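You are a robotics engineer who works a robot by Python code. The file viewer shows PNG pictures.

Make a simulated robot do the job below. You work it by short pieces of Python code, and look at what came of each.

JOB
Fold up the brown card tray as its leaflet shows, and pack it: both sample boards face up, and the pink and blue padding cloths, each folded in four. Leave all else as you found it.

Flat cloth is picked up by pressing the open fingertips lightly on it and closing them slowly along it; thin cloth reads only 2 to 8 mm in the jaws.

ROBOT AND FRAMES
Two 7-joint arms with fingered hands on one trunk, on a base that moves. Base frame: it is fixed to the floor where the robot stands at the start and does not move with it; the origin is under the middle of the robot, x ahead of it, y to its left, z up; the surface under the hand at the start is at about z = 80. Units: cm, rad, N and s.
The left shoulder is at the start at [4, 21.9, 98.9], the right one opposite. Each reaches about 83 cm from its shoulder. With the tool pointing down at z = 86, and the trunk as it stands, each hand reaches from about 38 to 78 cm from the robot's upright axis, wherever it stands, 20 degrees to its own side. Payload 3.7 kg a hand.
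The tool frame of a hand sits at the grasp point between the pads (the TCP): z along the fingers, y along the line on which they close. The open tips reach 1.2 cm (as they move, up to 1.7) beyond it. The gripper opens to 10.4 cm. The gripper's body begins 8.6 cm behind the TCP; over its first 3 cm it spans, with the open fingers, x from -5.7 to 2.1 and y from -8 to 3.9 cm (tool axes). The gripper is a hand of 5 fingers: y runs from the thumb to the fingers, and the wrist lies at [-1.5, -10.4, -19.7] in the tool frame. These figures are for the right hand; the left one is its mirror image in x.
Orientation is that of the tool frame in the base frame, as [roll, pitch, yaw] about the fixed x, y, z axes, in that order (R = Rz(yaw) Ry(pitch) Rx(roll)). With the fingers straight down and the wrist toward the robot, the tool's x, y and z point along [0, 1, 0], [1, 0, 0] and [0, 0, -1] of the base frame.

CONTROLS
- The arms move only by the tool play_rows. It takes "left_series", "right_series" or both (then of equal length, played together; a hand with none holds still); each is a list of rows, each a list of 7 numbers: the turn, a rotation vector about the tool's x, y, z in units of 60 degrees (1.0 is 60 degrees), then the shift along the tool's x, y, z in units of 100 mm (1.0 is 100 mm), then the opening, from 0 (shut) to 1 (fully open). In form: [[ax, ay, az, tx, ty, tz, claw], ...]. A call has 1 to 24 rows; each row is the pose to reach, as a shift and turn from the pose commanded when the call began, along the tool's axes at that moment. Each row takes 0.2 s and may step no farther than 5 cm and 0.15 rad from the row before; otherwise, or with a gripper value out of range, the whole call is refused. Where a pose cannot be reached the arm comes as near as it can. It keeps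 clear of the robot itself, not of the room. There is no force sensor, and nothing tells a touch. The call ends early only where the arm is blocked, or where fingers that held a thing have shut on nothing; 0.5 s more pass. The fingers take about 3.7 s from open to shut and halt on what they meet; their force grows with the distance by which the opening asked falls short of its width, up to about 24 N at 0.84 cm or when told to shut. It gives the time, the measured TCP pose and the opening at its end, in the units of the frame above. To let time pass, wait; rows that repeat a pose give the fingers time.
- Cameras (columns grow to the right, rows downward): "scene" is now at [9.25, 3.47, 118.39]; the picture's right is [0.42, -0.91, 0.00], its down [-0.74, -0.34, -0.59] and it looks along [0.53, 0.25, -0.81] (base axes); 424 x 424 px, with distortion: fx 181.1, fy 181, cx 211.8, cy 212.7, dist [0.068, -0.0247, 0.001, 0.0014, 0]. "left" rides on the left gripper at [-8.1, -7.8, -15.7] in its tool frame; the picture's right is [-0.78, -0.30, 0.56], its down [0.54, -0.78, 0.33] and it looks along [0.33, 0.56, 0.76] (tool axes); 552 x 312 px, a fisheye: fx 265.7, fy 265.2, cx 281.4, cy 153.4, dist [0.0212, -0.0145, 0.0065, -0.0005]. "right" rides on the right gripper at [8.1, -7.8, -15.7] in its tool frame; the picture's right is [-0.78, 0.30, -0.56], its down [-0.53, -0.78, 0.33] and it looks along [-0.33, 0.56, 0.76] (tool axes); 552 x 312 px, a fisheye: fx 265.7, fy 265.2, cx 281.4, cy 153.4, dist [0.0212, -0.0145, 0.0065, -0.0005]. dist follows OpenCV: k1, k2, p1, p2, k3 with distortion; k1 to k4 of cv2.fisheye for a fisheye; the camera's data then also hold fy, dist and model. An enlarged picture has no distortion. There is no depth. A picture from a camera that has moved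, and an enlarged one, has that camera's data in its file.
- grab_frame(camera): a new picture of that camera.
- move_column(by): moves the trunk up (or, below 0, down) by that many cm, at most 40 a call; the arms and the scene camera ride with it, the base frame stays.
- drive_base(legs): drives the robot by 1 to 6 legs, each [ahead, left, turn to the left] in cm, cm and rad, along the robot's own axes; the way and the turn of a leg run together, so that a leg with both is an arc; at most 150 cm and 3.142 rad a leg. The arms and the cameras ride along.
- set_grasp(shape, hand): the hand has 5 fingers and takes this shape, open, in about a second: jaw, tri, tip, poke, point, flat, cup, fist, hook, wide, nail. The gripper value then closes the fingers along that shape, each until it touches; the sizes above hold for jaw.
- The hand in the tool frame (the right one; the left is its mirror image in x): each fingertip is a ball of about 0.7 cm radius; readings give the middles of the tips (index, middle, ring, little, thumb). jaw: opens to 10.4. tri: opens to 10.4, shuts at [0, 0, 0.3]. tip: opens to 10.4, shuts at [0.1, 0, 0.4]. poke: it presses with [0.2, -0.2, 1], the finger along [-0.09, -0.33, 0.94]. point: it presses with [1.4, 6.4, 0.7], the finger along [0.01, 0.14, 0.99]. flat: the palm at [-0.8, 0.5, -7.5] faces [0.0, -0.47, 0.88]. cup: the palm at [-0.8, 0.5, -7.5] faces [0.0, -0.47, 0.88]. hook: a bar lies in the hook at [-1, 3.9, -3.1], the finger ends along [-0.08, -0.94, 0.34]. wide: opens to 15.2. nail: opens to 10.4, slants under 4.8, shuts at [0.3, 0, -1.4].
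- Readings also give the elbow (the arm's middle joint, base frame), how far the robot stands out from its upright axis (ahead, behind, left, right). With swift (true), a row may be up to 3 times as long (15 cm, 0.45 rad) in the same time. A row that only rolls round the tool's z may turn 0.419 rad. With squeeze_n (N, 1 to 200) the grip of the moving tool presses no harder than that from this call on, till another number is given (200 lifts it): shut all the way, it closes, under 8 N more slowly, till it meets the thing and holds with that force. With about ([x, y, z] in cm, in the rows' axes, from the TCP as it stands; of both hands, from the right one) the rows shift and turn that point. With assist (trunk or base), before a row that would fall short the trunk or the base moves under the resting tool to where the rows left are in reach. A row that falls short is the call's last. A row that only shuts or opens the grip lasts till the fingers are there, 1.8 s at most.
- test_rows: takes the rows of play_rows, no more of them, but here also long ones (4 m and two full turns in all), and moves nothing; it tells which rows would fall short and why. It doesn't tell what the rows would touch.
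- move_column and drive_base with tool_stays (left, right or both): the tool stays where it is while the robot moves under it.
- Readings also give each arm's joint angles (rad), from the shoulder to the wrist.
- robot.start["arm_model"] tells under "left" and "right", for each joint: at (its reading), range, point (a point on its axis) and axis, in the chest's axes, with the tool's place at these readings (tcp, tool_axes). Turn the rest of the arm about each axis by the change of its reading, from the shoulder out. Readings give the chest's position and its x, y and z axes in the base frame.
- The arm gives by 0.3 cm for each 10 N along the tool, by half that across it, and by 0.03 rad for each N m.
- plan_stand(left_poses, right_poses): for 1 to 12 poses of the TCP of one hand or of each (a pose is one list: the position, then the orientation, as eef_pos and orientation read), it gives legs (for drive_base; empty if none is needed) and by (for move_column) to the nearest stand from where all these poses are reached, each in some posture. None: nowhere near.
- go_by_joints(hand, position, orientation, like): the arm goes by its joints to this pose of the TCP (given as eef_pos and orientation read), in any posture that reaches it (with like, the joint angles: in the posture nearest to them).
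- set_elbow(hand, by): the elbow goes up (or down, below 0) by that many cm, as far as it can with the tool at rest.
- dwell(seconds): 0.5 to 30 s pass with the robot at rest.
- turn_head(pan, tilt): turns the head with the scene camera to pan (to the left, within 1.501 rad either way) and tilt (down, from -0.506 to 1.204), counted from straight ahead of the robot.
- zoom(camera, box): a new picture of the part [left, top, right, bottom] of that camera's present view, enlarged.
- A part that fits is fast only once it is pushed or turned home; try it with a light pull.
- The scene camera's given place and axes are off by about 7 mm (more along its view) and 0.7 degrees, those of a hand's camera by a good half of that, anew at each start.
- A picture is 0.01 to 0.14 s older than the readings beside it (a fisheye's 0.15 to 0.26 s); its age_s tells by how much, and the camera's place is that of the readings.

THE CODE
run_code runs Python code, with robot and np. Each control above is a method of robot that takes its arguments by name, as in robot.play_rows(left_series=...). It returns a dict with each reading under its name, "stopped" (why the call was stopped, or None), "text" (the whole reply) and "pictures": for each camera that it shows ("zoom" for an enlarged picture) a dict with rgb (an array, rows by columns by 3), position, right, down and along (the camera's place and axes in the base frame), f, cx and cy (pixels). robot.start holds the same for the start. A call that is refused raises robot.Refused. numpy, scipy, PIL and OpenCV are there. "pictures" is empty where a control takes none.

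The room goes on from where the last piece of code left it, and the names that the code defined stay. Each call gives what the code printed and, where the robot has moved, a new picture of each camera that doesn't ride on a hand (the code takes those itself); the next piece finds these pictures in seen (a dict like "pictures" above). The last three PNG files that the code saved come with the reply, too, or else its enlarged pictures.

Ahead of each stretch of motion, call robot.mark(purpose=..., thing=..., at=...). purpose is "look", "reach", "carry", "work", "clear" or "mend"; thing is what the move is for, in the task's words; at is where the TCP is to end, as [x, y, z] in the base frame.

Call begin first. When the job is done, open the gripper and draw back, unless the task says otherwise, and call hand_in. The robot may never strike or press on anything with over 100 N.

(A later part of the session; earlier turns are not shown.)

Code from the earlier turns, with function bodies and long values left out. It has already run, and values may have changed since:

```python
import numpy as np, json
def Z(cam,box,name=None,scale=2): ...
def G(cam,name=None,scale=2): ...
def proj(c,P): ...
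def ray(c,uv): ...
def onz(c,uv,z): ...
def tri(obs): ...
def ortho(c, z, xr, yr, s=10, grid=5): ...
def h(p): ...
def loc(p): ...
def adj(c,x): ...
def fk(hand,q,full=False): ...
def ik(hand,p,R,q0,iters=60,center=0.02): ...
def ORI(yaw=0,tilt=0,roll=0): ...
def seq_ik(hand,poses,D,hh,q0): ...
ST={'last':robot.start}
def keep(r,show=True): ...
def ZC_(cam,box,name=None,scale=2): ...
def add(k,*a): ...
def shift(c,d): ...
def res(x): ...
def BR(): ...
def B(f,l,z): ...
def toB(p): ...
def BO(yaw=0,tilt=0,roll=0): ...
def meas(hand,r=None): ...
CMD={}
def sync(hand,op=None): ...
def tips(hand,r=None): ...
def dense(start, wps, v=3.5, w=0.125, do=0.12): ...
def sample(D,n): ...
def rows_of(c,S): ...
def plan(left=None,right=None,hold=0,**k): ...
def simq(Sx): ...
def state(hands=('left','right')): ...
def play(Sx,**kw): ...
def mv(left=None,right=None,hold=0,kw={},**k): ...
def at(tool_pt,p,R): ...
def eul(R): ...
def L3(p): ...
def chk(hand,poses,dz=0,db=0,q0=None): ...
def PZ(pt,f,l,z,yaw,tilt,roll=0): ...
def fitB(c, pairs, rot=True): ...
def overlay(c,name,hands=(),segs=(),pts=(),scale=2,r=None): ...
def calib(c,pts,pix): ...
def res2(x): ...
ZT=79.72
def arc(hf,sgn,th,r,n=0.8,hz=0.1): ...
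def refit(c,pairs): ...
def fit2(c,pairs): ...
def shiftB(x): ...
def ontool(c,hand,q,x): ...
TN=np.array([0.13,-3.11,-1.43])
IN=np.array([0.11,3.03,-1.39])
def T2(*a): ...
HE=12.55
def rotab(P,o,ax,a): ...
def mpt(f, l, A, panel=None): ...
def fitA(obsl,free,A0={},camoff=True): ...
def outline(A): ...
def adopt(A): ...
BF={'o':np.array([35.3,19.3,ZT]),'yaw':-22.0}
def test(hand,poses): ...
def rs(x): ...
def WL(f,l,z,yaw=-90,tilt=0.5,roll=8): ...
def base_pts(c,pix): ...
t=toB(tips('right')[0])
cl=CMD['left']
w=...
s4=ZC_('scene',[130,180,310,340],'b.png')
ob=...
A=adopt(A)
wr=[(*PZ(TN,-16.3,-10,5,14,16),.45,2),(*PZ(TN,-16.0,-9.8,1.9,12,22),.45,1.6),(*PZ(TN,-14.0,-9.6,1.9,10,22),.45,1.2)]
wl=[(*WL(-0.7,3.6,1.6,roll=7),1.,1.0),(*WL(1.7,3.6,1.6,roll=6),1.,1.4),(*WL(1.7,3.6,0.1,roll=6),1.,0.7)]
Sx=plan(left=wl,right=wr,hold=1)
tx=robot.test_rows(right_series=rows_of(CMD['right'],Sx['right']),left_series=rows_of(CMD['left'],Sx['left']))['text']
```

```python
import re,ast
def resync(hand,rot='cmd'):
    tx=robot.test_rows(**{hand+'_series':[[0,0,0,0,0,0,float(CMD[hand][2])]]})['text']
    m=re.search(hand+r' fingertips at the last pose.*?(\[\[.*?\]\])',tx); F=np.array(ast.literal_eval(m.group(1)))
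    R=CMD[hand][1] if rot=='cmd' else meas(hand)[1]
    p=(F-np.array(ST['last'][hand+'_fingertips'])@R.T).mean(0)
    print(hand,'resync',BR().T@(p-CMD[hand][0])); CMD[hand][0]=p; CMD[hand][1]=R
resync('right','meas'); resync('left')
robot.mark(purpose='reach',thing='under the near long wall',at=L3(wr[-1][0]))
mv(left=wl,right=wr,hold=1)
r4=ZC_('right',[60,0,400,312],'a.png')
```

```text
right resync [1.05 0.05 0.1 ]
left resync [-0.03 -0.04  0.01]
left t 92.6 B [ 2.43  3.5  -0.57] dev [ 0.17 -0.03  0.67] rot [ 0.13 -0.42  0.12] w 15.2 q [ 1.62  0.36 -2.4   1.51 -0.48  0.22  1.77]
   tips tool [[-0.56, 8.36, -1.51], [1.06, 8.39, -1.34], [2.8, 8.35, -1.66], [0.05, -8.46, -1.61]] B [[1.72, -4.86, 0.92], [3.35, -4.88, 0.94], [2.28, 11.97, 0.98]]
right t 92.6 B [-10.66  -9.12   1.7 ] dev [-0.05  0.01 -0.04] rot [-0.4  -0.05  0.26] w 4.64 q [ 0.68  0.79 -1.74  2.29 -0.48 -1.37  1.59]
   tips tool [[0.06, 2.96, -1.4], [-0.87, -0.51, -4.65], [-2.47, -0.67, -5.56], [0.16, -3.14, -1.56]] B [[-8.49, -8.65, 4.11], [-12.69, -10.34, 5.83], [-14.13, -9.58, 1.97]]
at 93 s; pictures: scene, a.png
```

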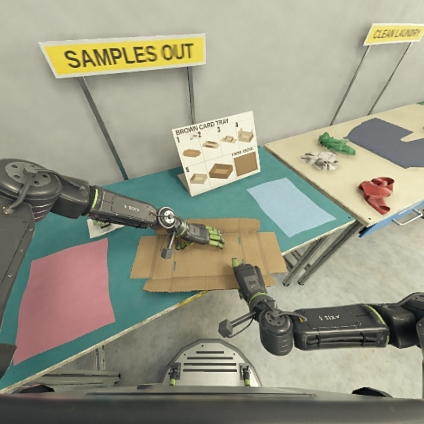

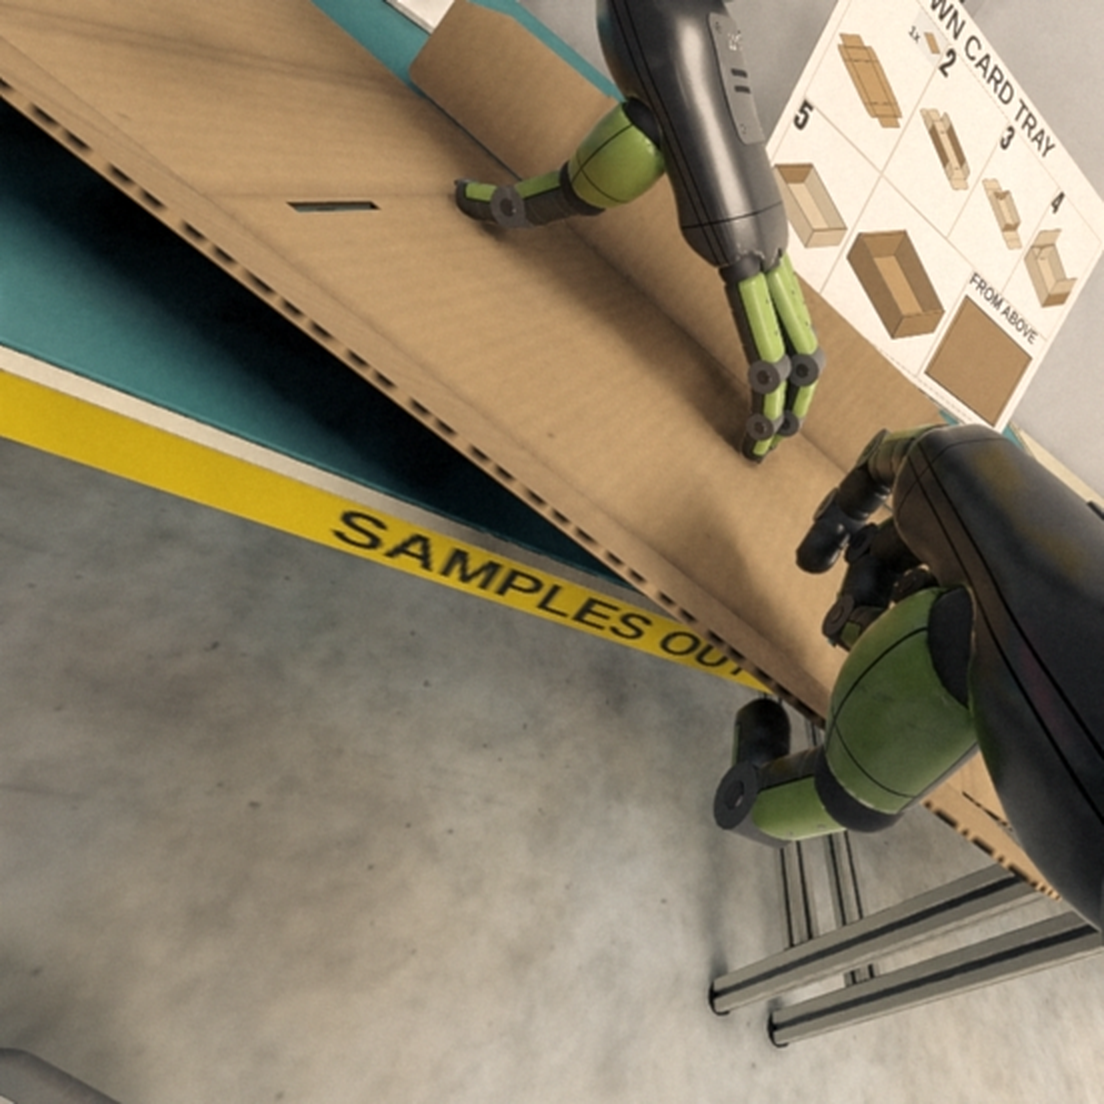

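```python
print([toB(onz(r4,h(q),ZT+3.75)) for q in [(0,78),(450,430),(800,700)]],[toB(onz(r4,h(q),ZT+.16)) for q in [(290,206),(374,205)]])
w=[]
for th in (35,50,65,80,95,106,116):
    f,z=arc(-8.8,-1,th,5.3,0.9,0.15); w.append((*PZ(TN,f,-9.5,z,np.interp(th,[35,116],[10,3]),np.interp(th,[35,116],[22,10])),.45,1.0))
robot.mark(purpose='work',thing='fold the near long wall over',at=L3(w[-1][0]))
mv(right=w); state(['left'])
r4=ZC_('right',[60,0,400,312],'a.png')
s4=ZC_('scene',[130,180,310,340],'b.png')
```

```text
[array([-14.51,  10.87,   3.75]), array([-14.46,   0.92,   3.75]), array([-14.29,  -9.51,   3.75])] [array([-6.69, 11.63,  0.16]), array([-3.19, 11.59,  0.16])]
right t 94.8 B [-4.19 -9.43  4.4 ] dev [-0.22  0.03 -0.04] rot [-0.24  0.21  0.27] w 4.55 q [ 0.87  0.7  -1.52  2.21  0.09 -1.44  1.46]
   tips tool [[0.06, 2.96, -1.4], [-0.87, -0.51, -4.65], [-2.47, -0.67, -5.56], [0.16, -3.14, -1.56]] B [[-1.52, -9.21, 6.28], [-5.43, -10.35, 8.9], [-7.56, -9.46, 5.4]]
left t 94.8 B [ 2.63  3.36 -0.57] dev [ 0.37 -0.17  0.67] rot [-0.21 -0.42  0.72] w 15.17 q [ 1.61  0.36 -2.4   1.51 -0.48  0.21  1.77]
   tips tool [[-0.7, 8.34, -1.39], [1.1, 8.34, -1.28], [2.8, 8.35, -1.66], [0.05, -8.46, -1.61]] B [[1.89, -4.97, 0.84], [3.69, -4.95, 0.93], [2.4, 11.84, 0.93]]
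at 95 s; pictures: scene, a.png, b.png
```

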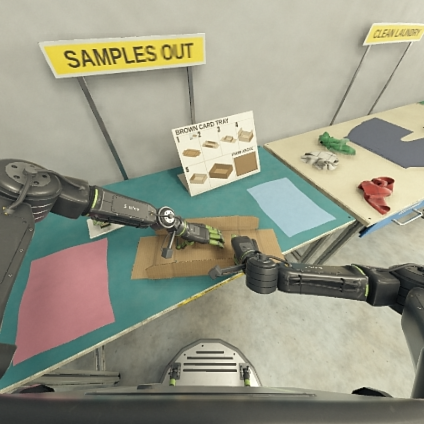

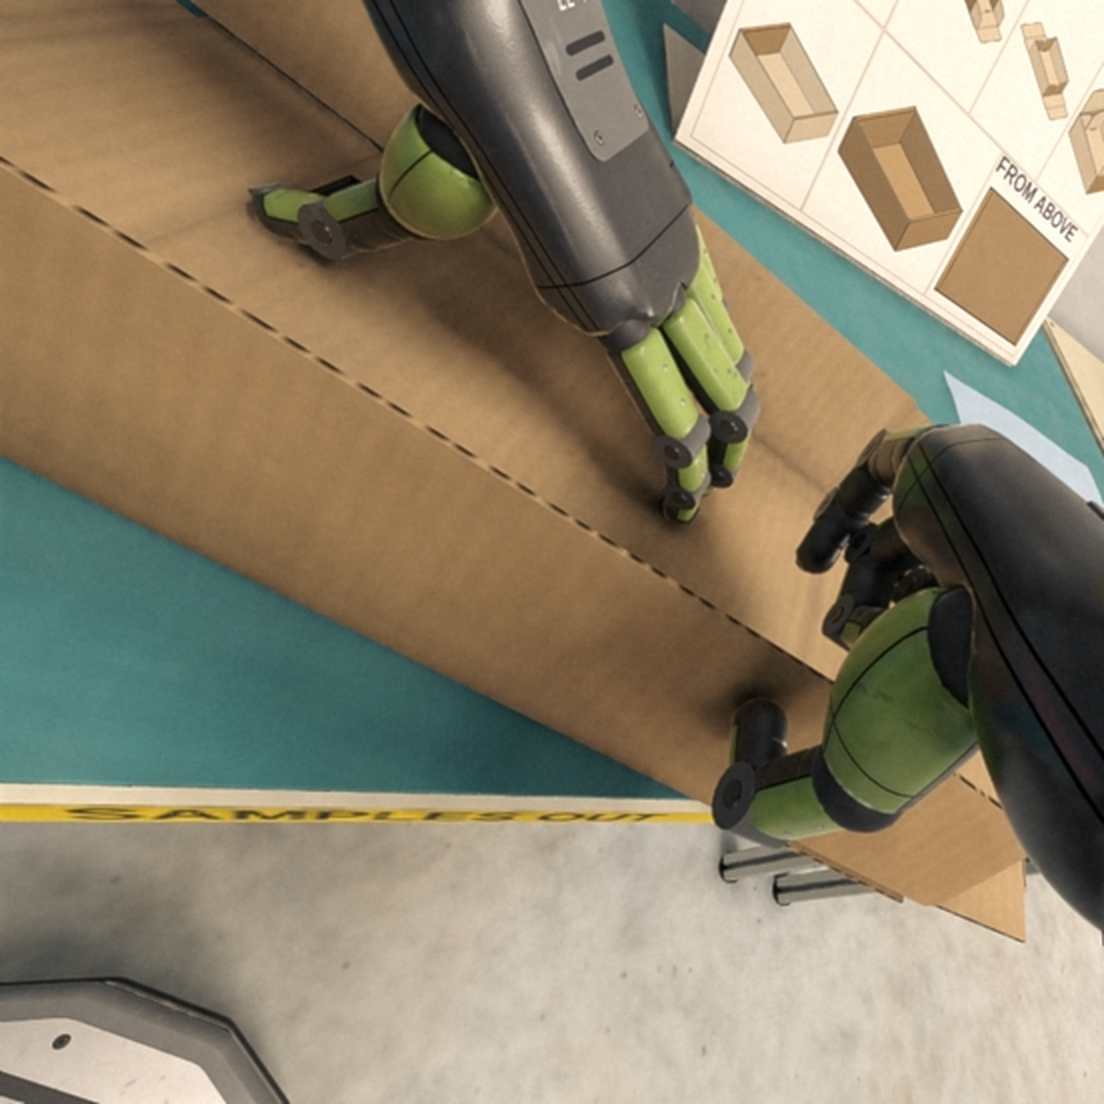

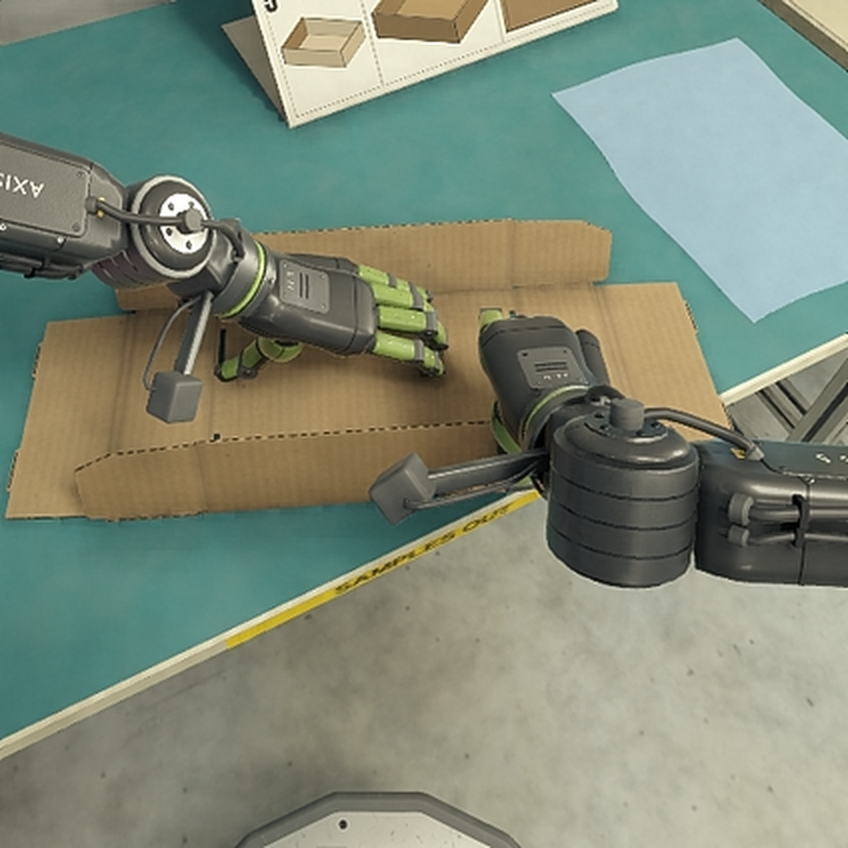

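```python
w=[]
for th in (118,130,142,153,162,170):
    f,z=arc(-8.15,-1,th,5.2,0.92,0.2); w.append((*PZ(TN,f,-9.5,z,2,np.interp(th,[116,170],[10,6])),.45,0.9))
robot.mark(purpose='work',thing='fold the near long wall over',at=L3(w[-1][0]))
mv(right=w,hold=3); state(['left'])
r4=ZC_('right',[60,0,400,312],'a.png')
l4=ZC_('left',[200,0,500,312],'b.png')
w=[]
for th in (150,125,100,78):
    f,z=arc(-8.15,-1,th,5.3,0.95,0.2); w.append((*PZ(TN,f,-9.5,z,2,8),.45,1.6))
w+=[(*PZ(TN,-10.8,-9.7,8.3,2,6),.45,2),(*PZ(TN,-7,-10,10.5,2,0),.45,3)]
robot.mark(purpose='clear',thing='near long wall',at=L3(w[-1][0]))
mv(right=w)
s4=ZC_('scene',[130,180,310,340],'c.png')
```

```text
STOPPED stopped in row 9 (right hand): the arm was blocked; the commanded pose is now the measured one
t: 96.9
left_eef_pos: [36.96, 22.44, 79.29]
left_orientation: [3.126, -0.119, -0.363]
left_width: 15.17
left_shape: wide
left_fingertips: [[-0.59, 8.15, -1.52], [0.84, 8.16, -1.16], [2.8, 8.35, -1.66], [4.58, 7.84, -3.83], [-0.35, -8.36, -1.5]]
left_joint angles: [1.616, 0.368, -2.386, 1.513, -0.487, 0.222, 1.763]
left_elbow: [36.2, 53.41, 119.7]
right_eef_pos: [29.41, 11.94, 82.64]
right_orientation: [3.06, -0.002, 1.252]
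right_width: 4.61
right_shape: nail
right_fingertips: [[0.06, 2.96, -1.4], [-0.87, -0.51, -4.65], [-2.47, -0.67, -5.56], [-3.72, -0.76, -6.09], [0.09, -3.13, -1.39]]
right_joint angles: [0.927, 0.651, -1.485, 2.039, 0.262, -1.346, 1.389]
right_elbow: [-0.62, -8.69, 104.09]
right joints allow a turn about the tool's z of: [1.745, -1.047]
trunk travel left (down, up): [-43.6, 3.6]
robot x, y, heading: [-7.73, 37.85, -0.414]
stands out: [52.0, 32.0, 40.0, 46.0]
chest position: [-7.68, 37.5, 119.78]
chest axes: [[0.9168, -0.3993, -0.0021], [0.3993, 0.9168, 0.0004], [0.0018, -0.0012, 1.0]]
head pan, tilt: [0.002, 0.848]
stopped in row 9 (right hand): the arm was blocked; the commanded pose is now the measured one
right t 96.9 B [-0.36 -9.11  2.92] dev [0. 0. 0.] rot [0. 0. 0.] w 4.61 q [ 0.93  0.65 -1.49  2.04  0.26 -1.35  1.39]
   tips tool [[0.06, 2.96, -1.4], [-0.87, -0.51, -4.65], [-2.47, -0.67, -5.56], [0.09, -3.13, -1.39]] B [[2.47, -8.92, 4.56], [-1.21, -10.04, 7.51], [-3.59, -9.18, 4.05]]
left t 96.9 B [ 2.92  3.39 -0.43] dev [ 0.66 -0.13  0.81] rot [-0.39 -0.82  0.12] w 15.17 q [ 1.62  0.37 -2.39  1.51 -0.49  0.22  1.76]
   tips tool [[-0.59, 8.15, -1.52], [0.84, 8.16, -1.16], [2.8, 8.35, -1.66], [-0.35, -8.36, -1.5]] B [[2.17, -4.73, 1.14], [3.63, -4.74, 0.95], [2.38, 11.78, 0.89]]
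right t 99.2 B [ -4.   -10.1    8.71] dev [-0.11 -0.07 -0.36] rot [-0.04 -0.61 -0.39] w 4.67 q [ 0.99  0.7  -1.4   2.23  0.45 -1.54  1.37]
   tips tool [[0.06, 2.96, -1.4], [-0.87, -0.51, -4.65], [-2.47, -0.67, -5.56], [0.09, -3.13, -1.39]] B [[-1.06, -9.95, 10.14], [-4.54, -10.98, 13.36], [-7.15, -10.09, 10.07]]
at 99 s; pictures: scene, a.png, b.png, c.png
```

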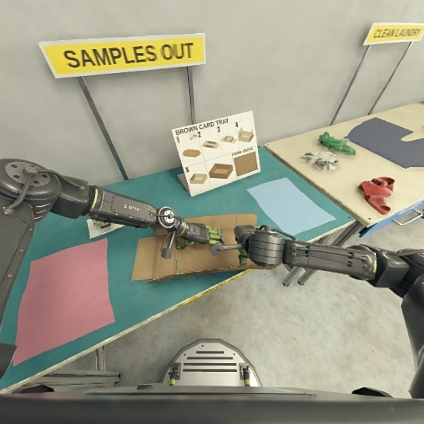

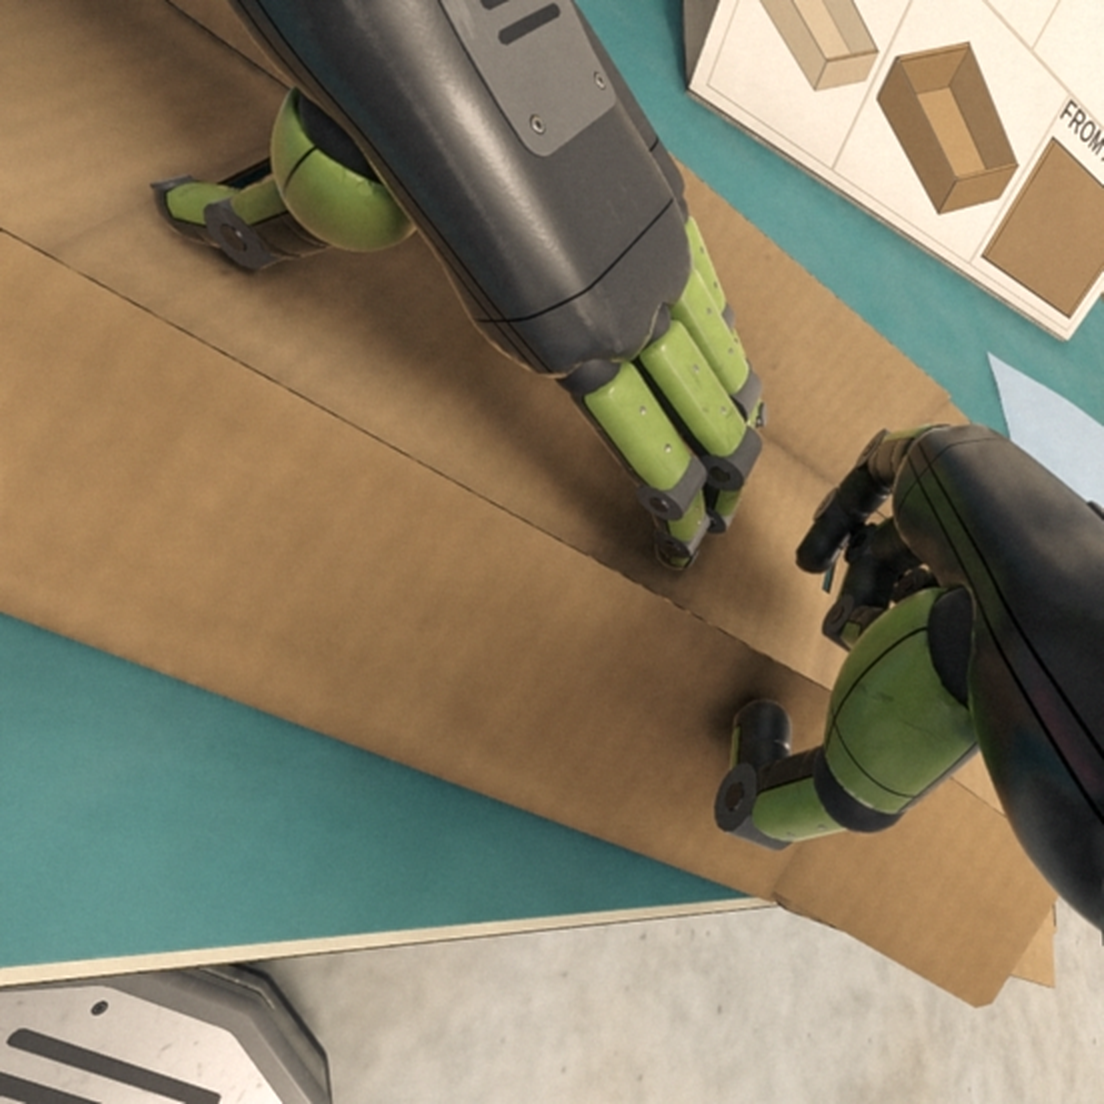

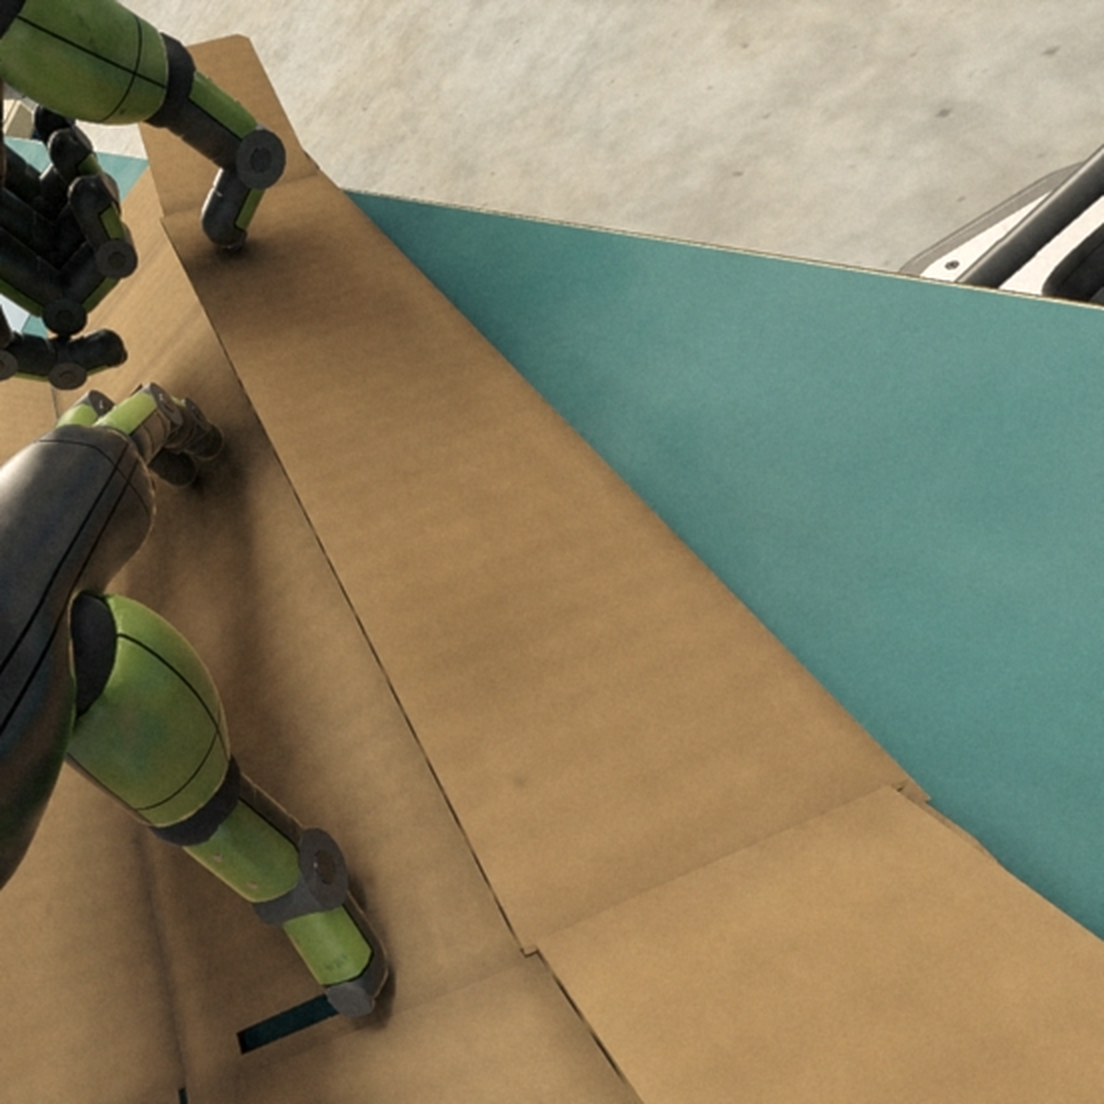

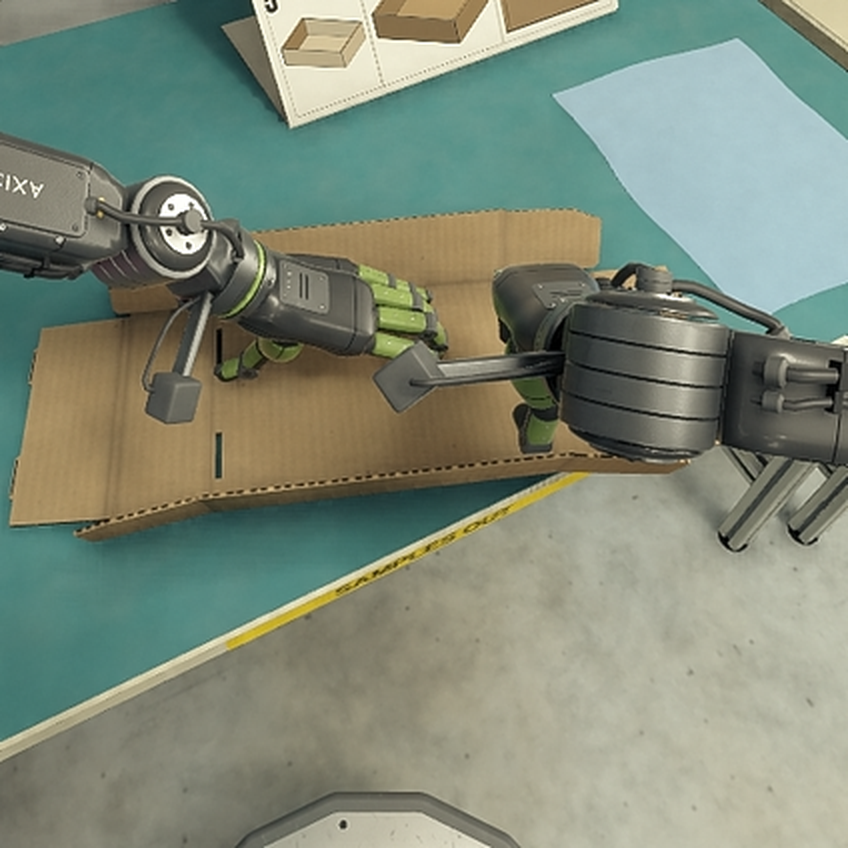

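```python
resync('right','meas'); resync('left')
l4=ZC_('left',[150,0,552,312],'b.png')
r4=ZC_('right',[0,0,400,312],'c.png')
s4=ZC_('scene',[125,195,290,320],'a.png')
```

```text
right resync [-0.14 -0.02 -0.32]
left resync [ 0.38 -0.07  0.51]
at 99 s; pictures: scene, b.png, c.png, a.png
```

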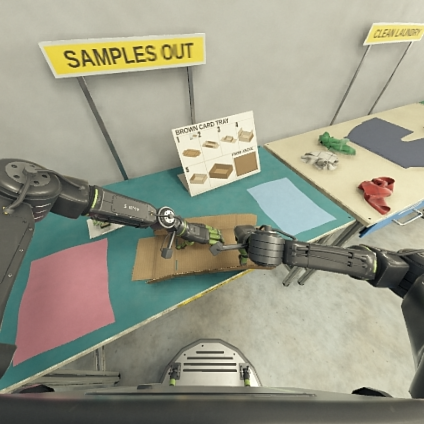

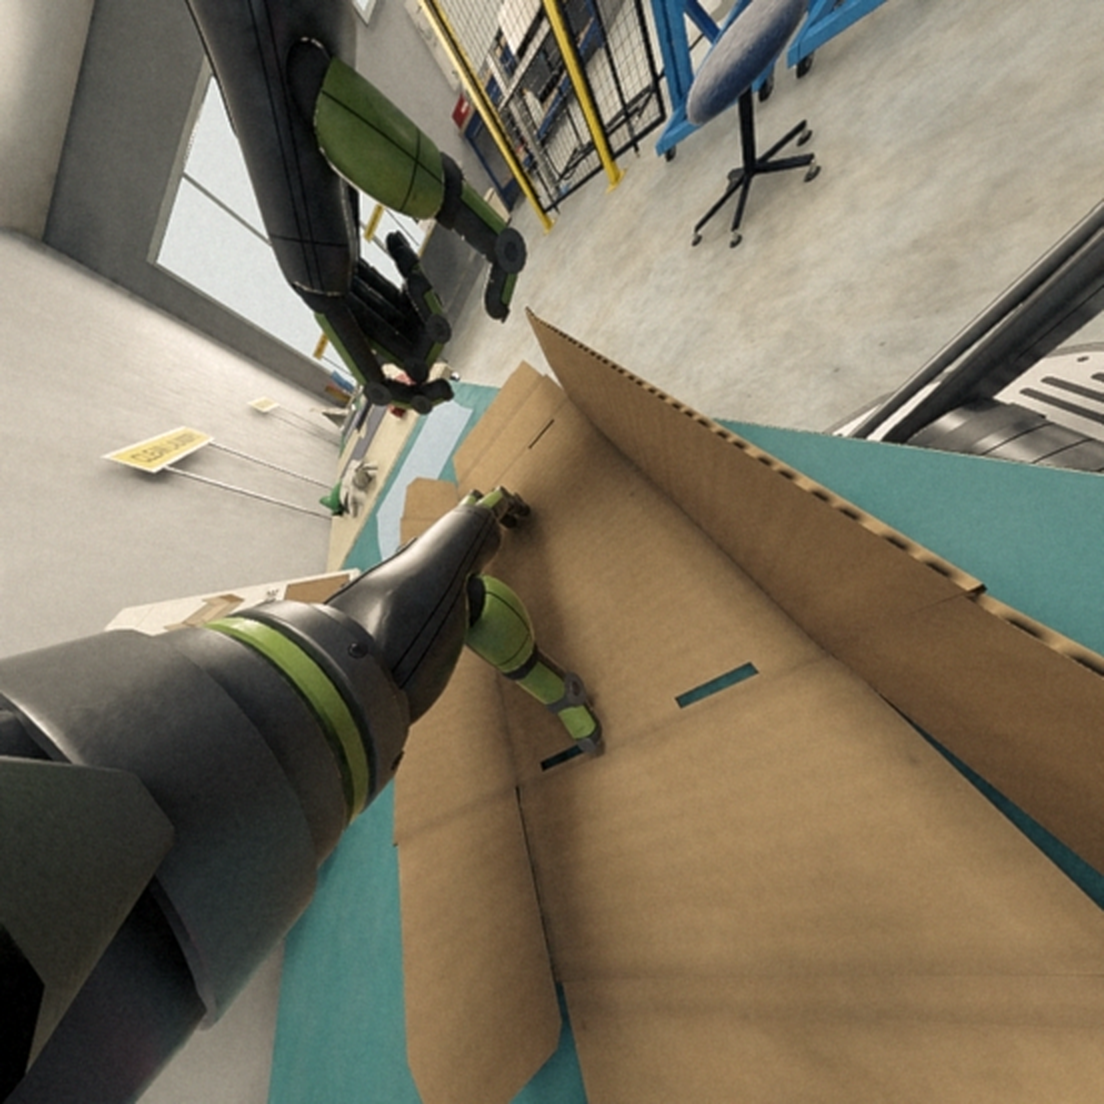

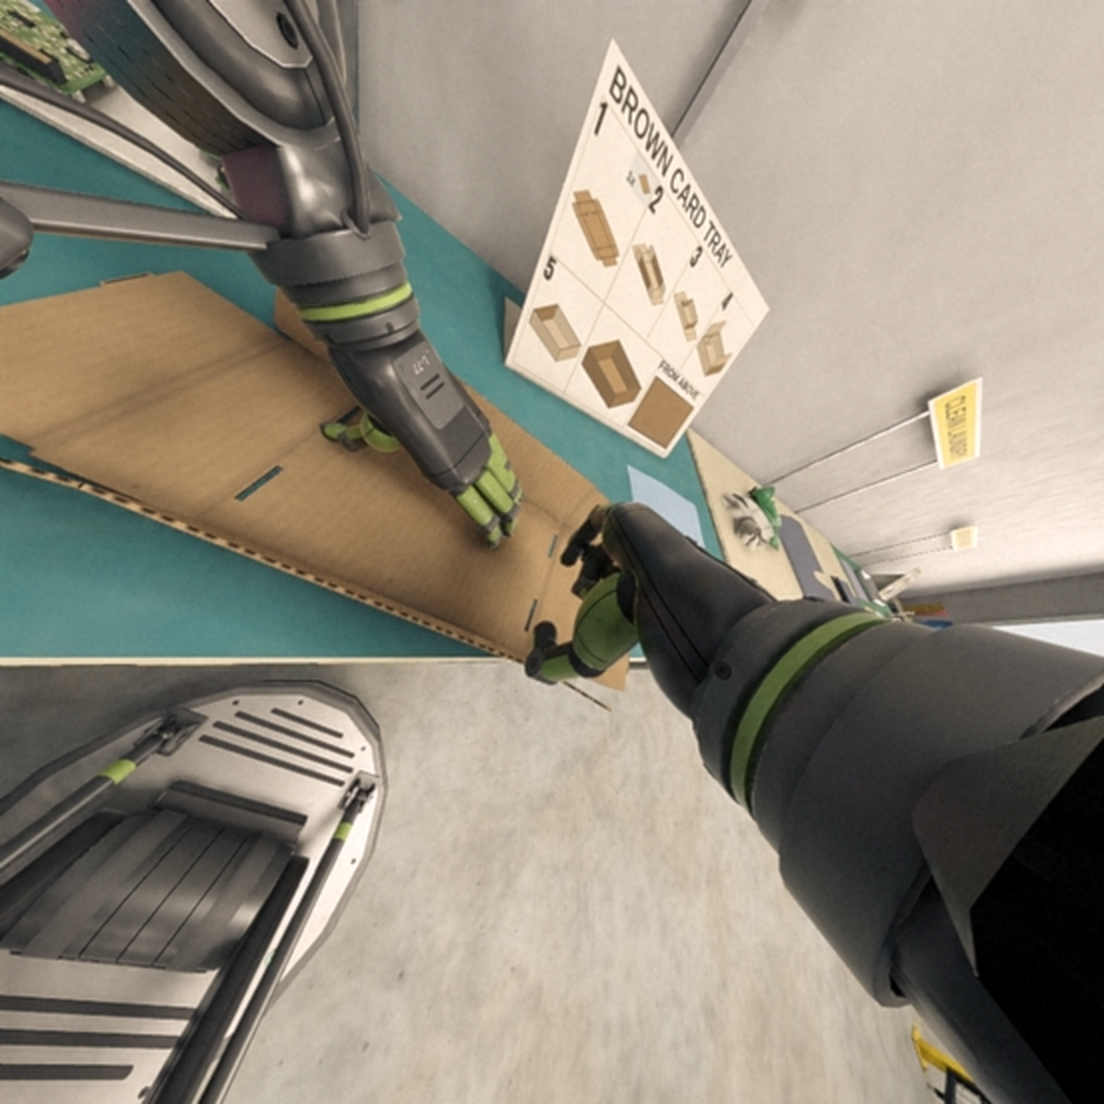

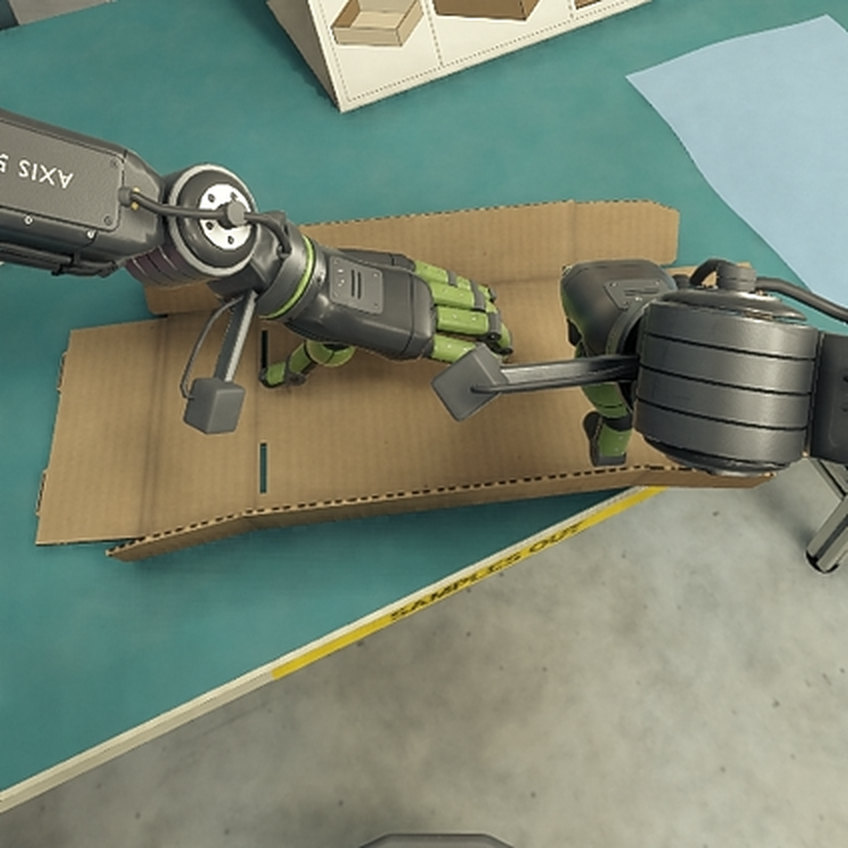

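```python
ob=base_pts(s4,[None,None,None,None,(265,331),None,(263,443),(263,492)])+[((-8.3,26.83),s4,(36,543)),((8.3,26.83),s4,(71,330)),((15.65,-12.52),s4,(573,199)),((13.9,-20.95),s4,(679,211)),((-15.65,12.52),s4,(243,512)),((-13.9,20.95),s4,(107,553)),((-9.65,20.95),s4,(123,560)),((-15.65,-12.52),s4,(658,465)),((-13.9,-20.95),s4,(775,479)),
((-2.9,12.15),l4,(677,703)),((-6.53,12.15),l4,(755,667)),((6.53,12.15),l4,(542,766)),((-15.65,12.52),l4,(975,592)),((-13.9,-20.95),l4,(526,308)),((-8.3,-26.83),l4,(524,361)),((-6.53,-12.15),l4,(553,420)),((-2.9,-12.15),l4,(530,449)),((15.65,12.52),l4,(394,846)),
((-2.9,12.15),r4,(281,468)),((-6.53,12.15),r4,(237,498)),((8.3,26.83),r4,(182,271)),((-13.9,-20.95),r4,(611,710)),((-8.3,-26.83),r4,(624,691)),((-6.53,-12.15),r4,(527,630)),((-2.9,-12.15),r4,(536,599))]
A=fitA(ob,['f','l','yaw','wN','wF','eLN','eRN','eRF'],A0={'wN':77,'wF':66}); A=adopt(A); print(BF); state()
overlay(s4,'a.png',['left','right'],outline(A))
```

```text
{'wN': 75.92, 'wF': 66.95, 'f': 1.36, 'l': -0.2, 'yaw': 4.64, 'eLN': -7.34, 'eRN': -9.65, 'eRF': 2.52} rms 0.83 off [[-0.07, 0.11, 0.03], [0.28, 0.19, -0.06], [-0.06, -0.46, -0.11]]
{'o': array([34.21, 19.64, 79.72]), 'yaw': -16.3775072730863}
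left t 99.2 B [ 1.7   3.49 -0.53] dev [ 0.12 -0.05  0.19] rot [-0.04 -0.7   0.34] w 15.2 q [ 1.62  0.36 -2.4   1.51 -0.49  0.21  1.77]
   tips tool [[-0.59, 8.15, -1.52], [1.08, 8.36, -1.3], [2.8, 8.35, -1.66], [0.04, -8.37, -1.52]] B [[0.32, -4.57, 0.98], [1.99, -4.9, 0.96], [2.19, 11.86, 0.91]]
right t 99.2 B [-6.14 -9.43  8.71] dev [ 0.02 -0.05 -0.04] rot [0. 0. 0.] w 4.67 q [ 0.99  0.7  -1.4   2.23  0.45 -1.54  1.37]
   tips tool [[0.06, 2.96, -1.4], [-0.87, -0.51, -4.65], [-2.47, -0.67, -5.56], [0.09, -3.13, -1.39]] B [[-3.2, -9.52, 10.14], [-6.75, -10.26, 13.36], [-9.28, -9.17, 10.07]]
at 99 s; pictures: a.png
```

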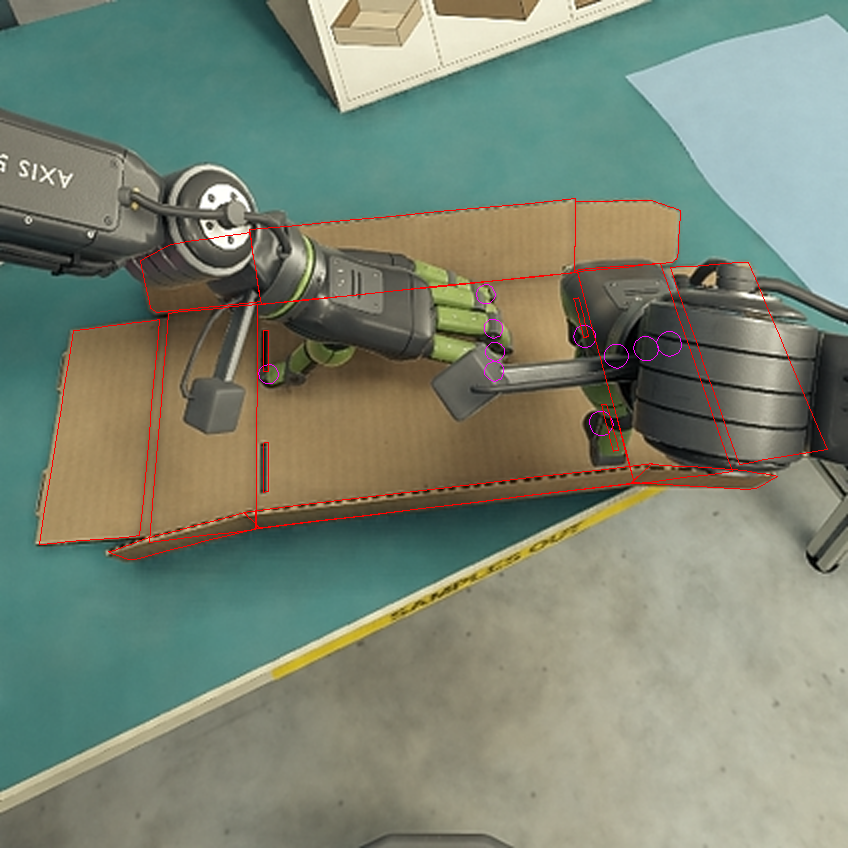

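```python
IO=np.array([0,5.74,0.19])
def earpt(sf,sl,wa,a,r=6.0,hh=4.3,n=0.88):
    Aa={'w'+('F' if sf>0 else 'N'):wa,'e'+('L' if sl>0 else 'R')+('F' if sf>0 else 'N'):a}
    g=lambda r,hh: toB(mpt(sf*(9+hh),sl*(HE+r),Aa,'ear'))
    p=g(r,hh); nn=np.cross(g(r+1,hh)-p,g(r,hh+1)-p)*sf*sl   # outer face normal
    return p+n*nn
print(earpt(1,-1,70,0),earpt(1,-1,70,90),earpt(-1,-1,78,0),earpt(-1,-1,78,90),earpt(1,1,70,90),earpt(-1,1,78,90))
RO=np.array([0,-0.4,0])  # where the right hand sees things, against the model
def ear_path(sf,sl,w0,yaw,pt=IO,off=RO,a0=0,amax=126):
    W=[]
    p=earpt(sf,sl,w0,a0,n=2.2)+off
    W.append((*PZ(pt,p[0]+sf*0.6,p[1],9.5,yaw,-17),1.,3.8)); W.append((*PZ(pt,*p,yaw,-17),1.,2.2))
    for a in list(range(a0,amax-10,18))+[amax]:
        wa=w0+7*np.cos(np.radians(a))*min(1,(a-a0)/25)
        W.append((*PZ(pt,*(earpt(sf,sl,wa,a)+off),yaw,-17),1.,1.7))
    Wb=[(*PZ(pt,*(earpt(sf,sl,w0,a)+off),yaw,-17),1.,2.2) for a in (100,72)]
    p=earpt(sf,sl,w0,58)+off; Wb.append((*PZ(pt,p[0],p[1],10,yaw,-17),1.,3))
    return W,Wb
W,Wb=ear_path(1,-1,67,60)
print([toB(a[0]+a[1]@IO) for a in W])
robot.mark(purpose='work',thing='fold in the far right ear',at=L3(W[-1][0]))
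Sx=plan(right=W,hold=1); cl=CMD['left']; Sx['left']=[(cl[0]+[0,0,-0.3],cl[1],1.)]*len(Sx['right'])
print(len(Sx['right']),robot.test_rows(right_series=rows_of(CMD['right'],Sx['right'][1::2]))['text'])
```

```text
[ 11.3  -18.55   3.9 ] [  4.83 -13.43   6.25] [-10.75 -18.55   4.18] [ -4.03 -13.43   5.61] [ 4.83 13.43  6.25] [-4.03 13.43  5.61]
[array([ 13.31, -18.95,   9.5 ]), array([ 12.71, -18.95,   3.26]), array([ 11.49, -18.95,   3.77]), array([  9.38, -18.93,   4.56]), array([  7.59, -18.32,   5.1 ]), array([  6.29, -17.19,   5.63]), array([  5.45, -15.64,   6.11]), array([  5.16, -13.83,   6.46]), array([  5.42, -11.93,   6.59]), array([  6.18, -10.14,   6.44])]
22 every row is in reach
right fingertips at the last pose, as now bent (base frame): [[35.7, 6.8, 88.4], [34.7, 4.5, 92.6], [35.8, 3.3, 93.5], [36.7, 2.5, 94.1], [31.4, 2.7, 90.2]]
at 99 s; pictures: scene
```

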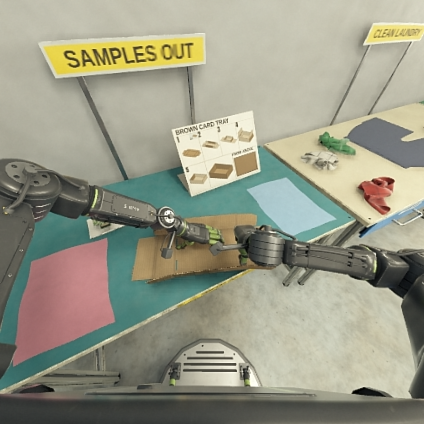

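```python
play(Sx); state()
r4=ZC_('right',[60,0,400,312],'a.png')
s4=ZC_('scene',[170,185,300,315],'b.png')
```

```text
left t 104.1 B [ 1.69  3.44 -0.57] dev [ 0.11 -0.1   0.45] rot [-0.05 -0.82  0.4 ] w 15.2 q [ 1.62  0.36 -2.4   1.52 -0.48  0.21  1.77]
   tips tool [[-0.61, 8.33, -1.52], [1.08, 8.33, -1.48], [2.8, 8.35, -1.66], [0.04, -8.37, -1.52]] B [[0.29, -4.79, 0.94], [1.97, -4.92, 1.1], [2.17, 11.81, 0.87]]
right t 104.1 B [  3.53 -14.85   8.25] dev [ 0.07 -0.01 -0.05] rot [ 0.01 -0.    0.16] w 9.89 q [ 1.26  0.62 -1.41  1.47  1.44 -1.2  -0.36]
   tips tool [[-0.04, 5.74, 0.13], [-0.87, -0.51, -4.65], [-2.47, -0.67, -5.56], [0.01, -5.92, 0.24]] B [[6.28, -10.14, 6.45], [4.72, -14.53, 12.85], [0.67, -19.82, 9.75]]
at 104 s; pictures: scene, a.png, b.png
```

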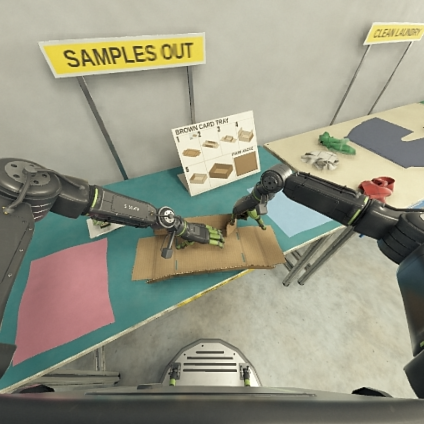

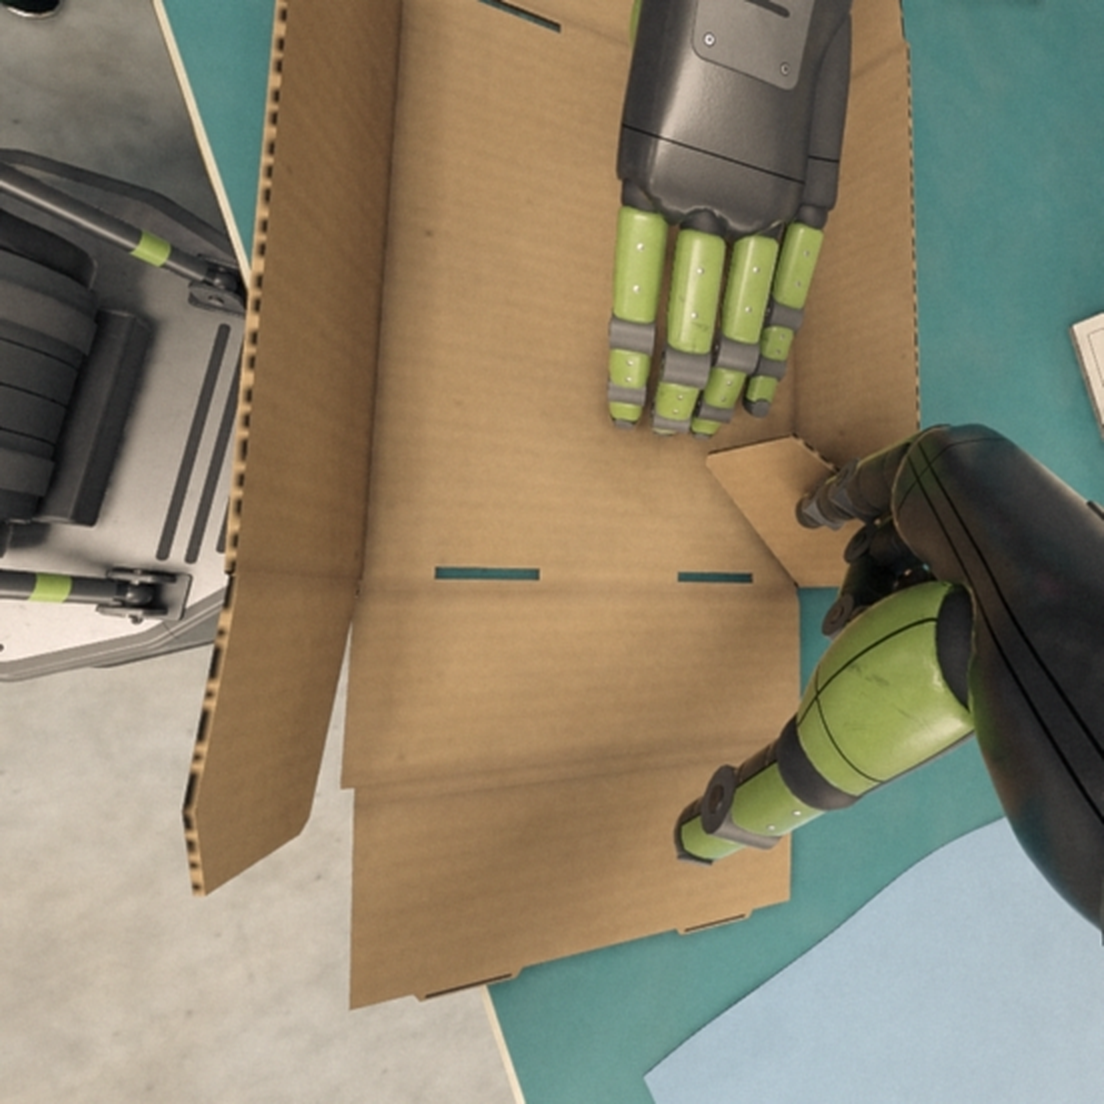

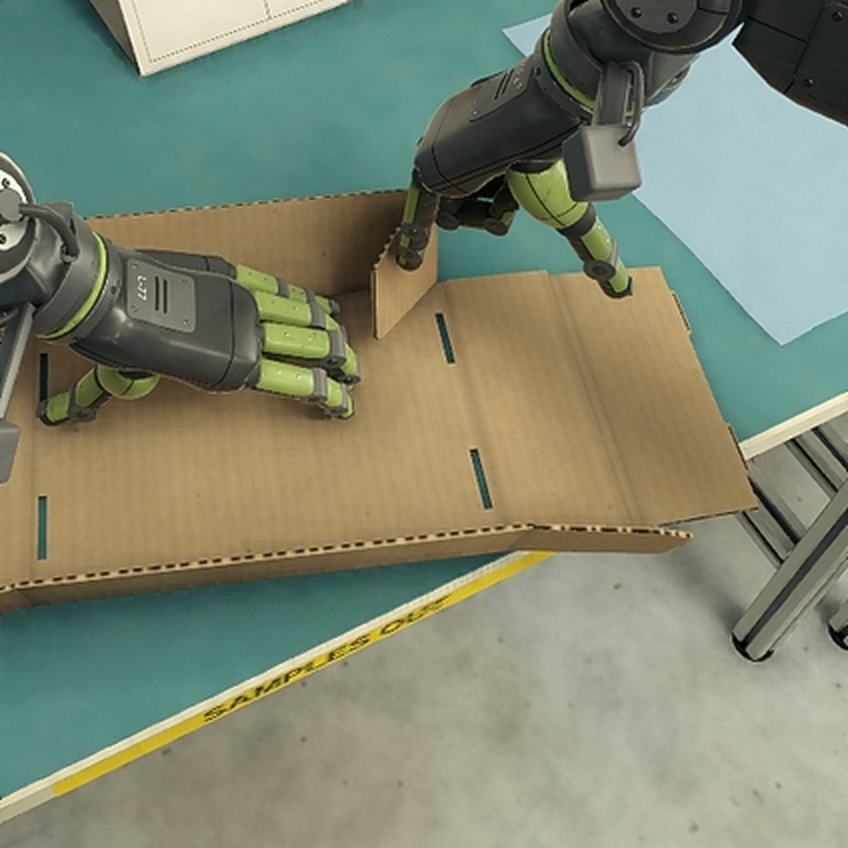

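```python
W2,Wb2=ear_path(-1,-1,76,65,a0=-9,amax=128)
robot.mark(purpose='work',thing='fold in the near right ear',at=L3(W2[-1][0]))
Sx=plan(right=Wb+W2,hold=1)
tx=robot.test_rows(right_series=rows_of(CMD['right'],Sx['right'][1::2]))['text']; print(len(Sx['right']),tx)
if 'every row' in tx:
    play(Sx); state()
r4=ZC_('right',[60,0,400,312],'a.png')
s4=ZC_('scene',[170,185,300,315],'b.png')
```

```text
23 every row is in reach
right fingertips at the last pose, as now bent (base frame): [[26.3, 11.6, 85.6], [24.0, 7.6, 92.1], [25.2, 6.6, 93.0], [26.2, 5.8, 93.6], [18.9, 3.2, 89.0]]
left t 108.9 B [ 1.72  3.43 -0.56] dev [ 0.14 -0.11  0.46] rot [-0.17 -0.81  0.44] w 15.2 q [ 1.62  0.36 -2.4   1.51 -0.48  0.21  1.77]
   tips tool [[-0.61, 8.33, -1.52], [1.15, 8.26, -1.29], [2.8, 8.35, -1.66], [0.04, -8.37, -1.52]] B [[0.33, -4.8, 0.96], [2.1, -4.86, 0.94], [2.2, 11.81, 0.87]]
right t 108.9 B [ -7.62 -14.88   7.67] dev [ 0.02 -0.01 -0.09] rot [ 0.09 -0.23  0.15] w 9.66 q [ 1.19  0.86 -1.45  1.95  1.34 -1.16 -0.2 ]
   tips tool [[0.01, 5.65, 0.34], [-0.87, -0.51, -4.65], [-2.47, -0.67, -5.56], [0.01, -5.92, 0.24]] B [[-5.39, -10.06, 5.71], [-6.48, -14.47, 12.27], [-10.05, -20.08, 9.15]]
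at 109 s; pictures: scene, a.png, b.png
```

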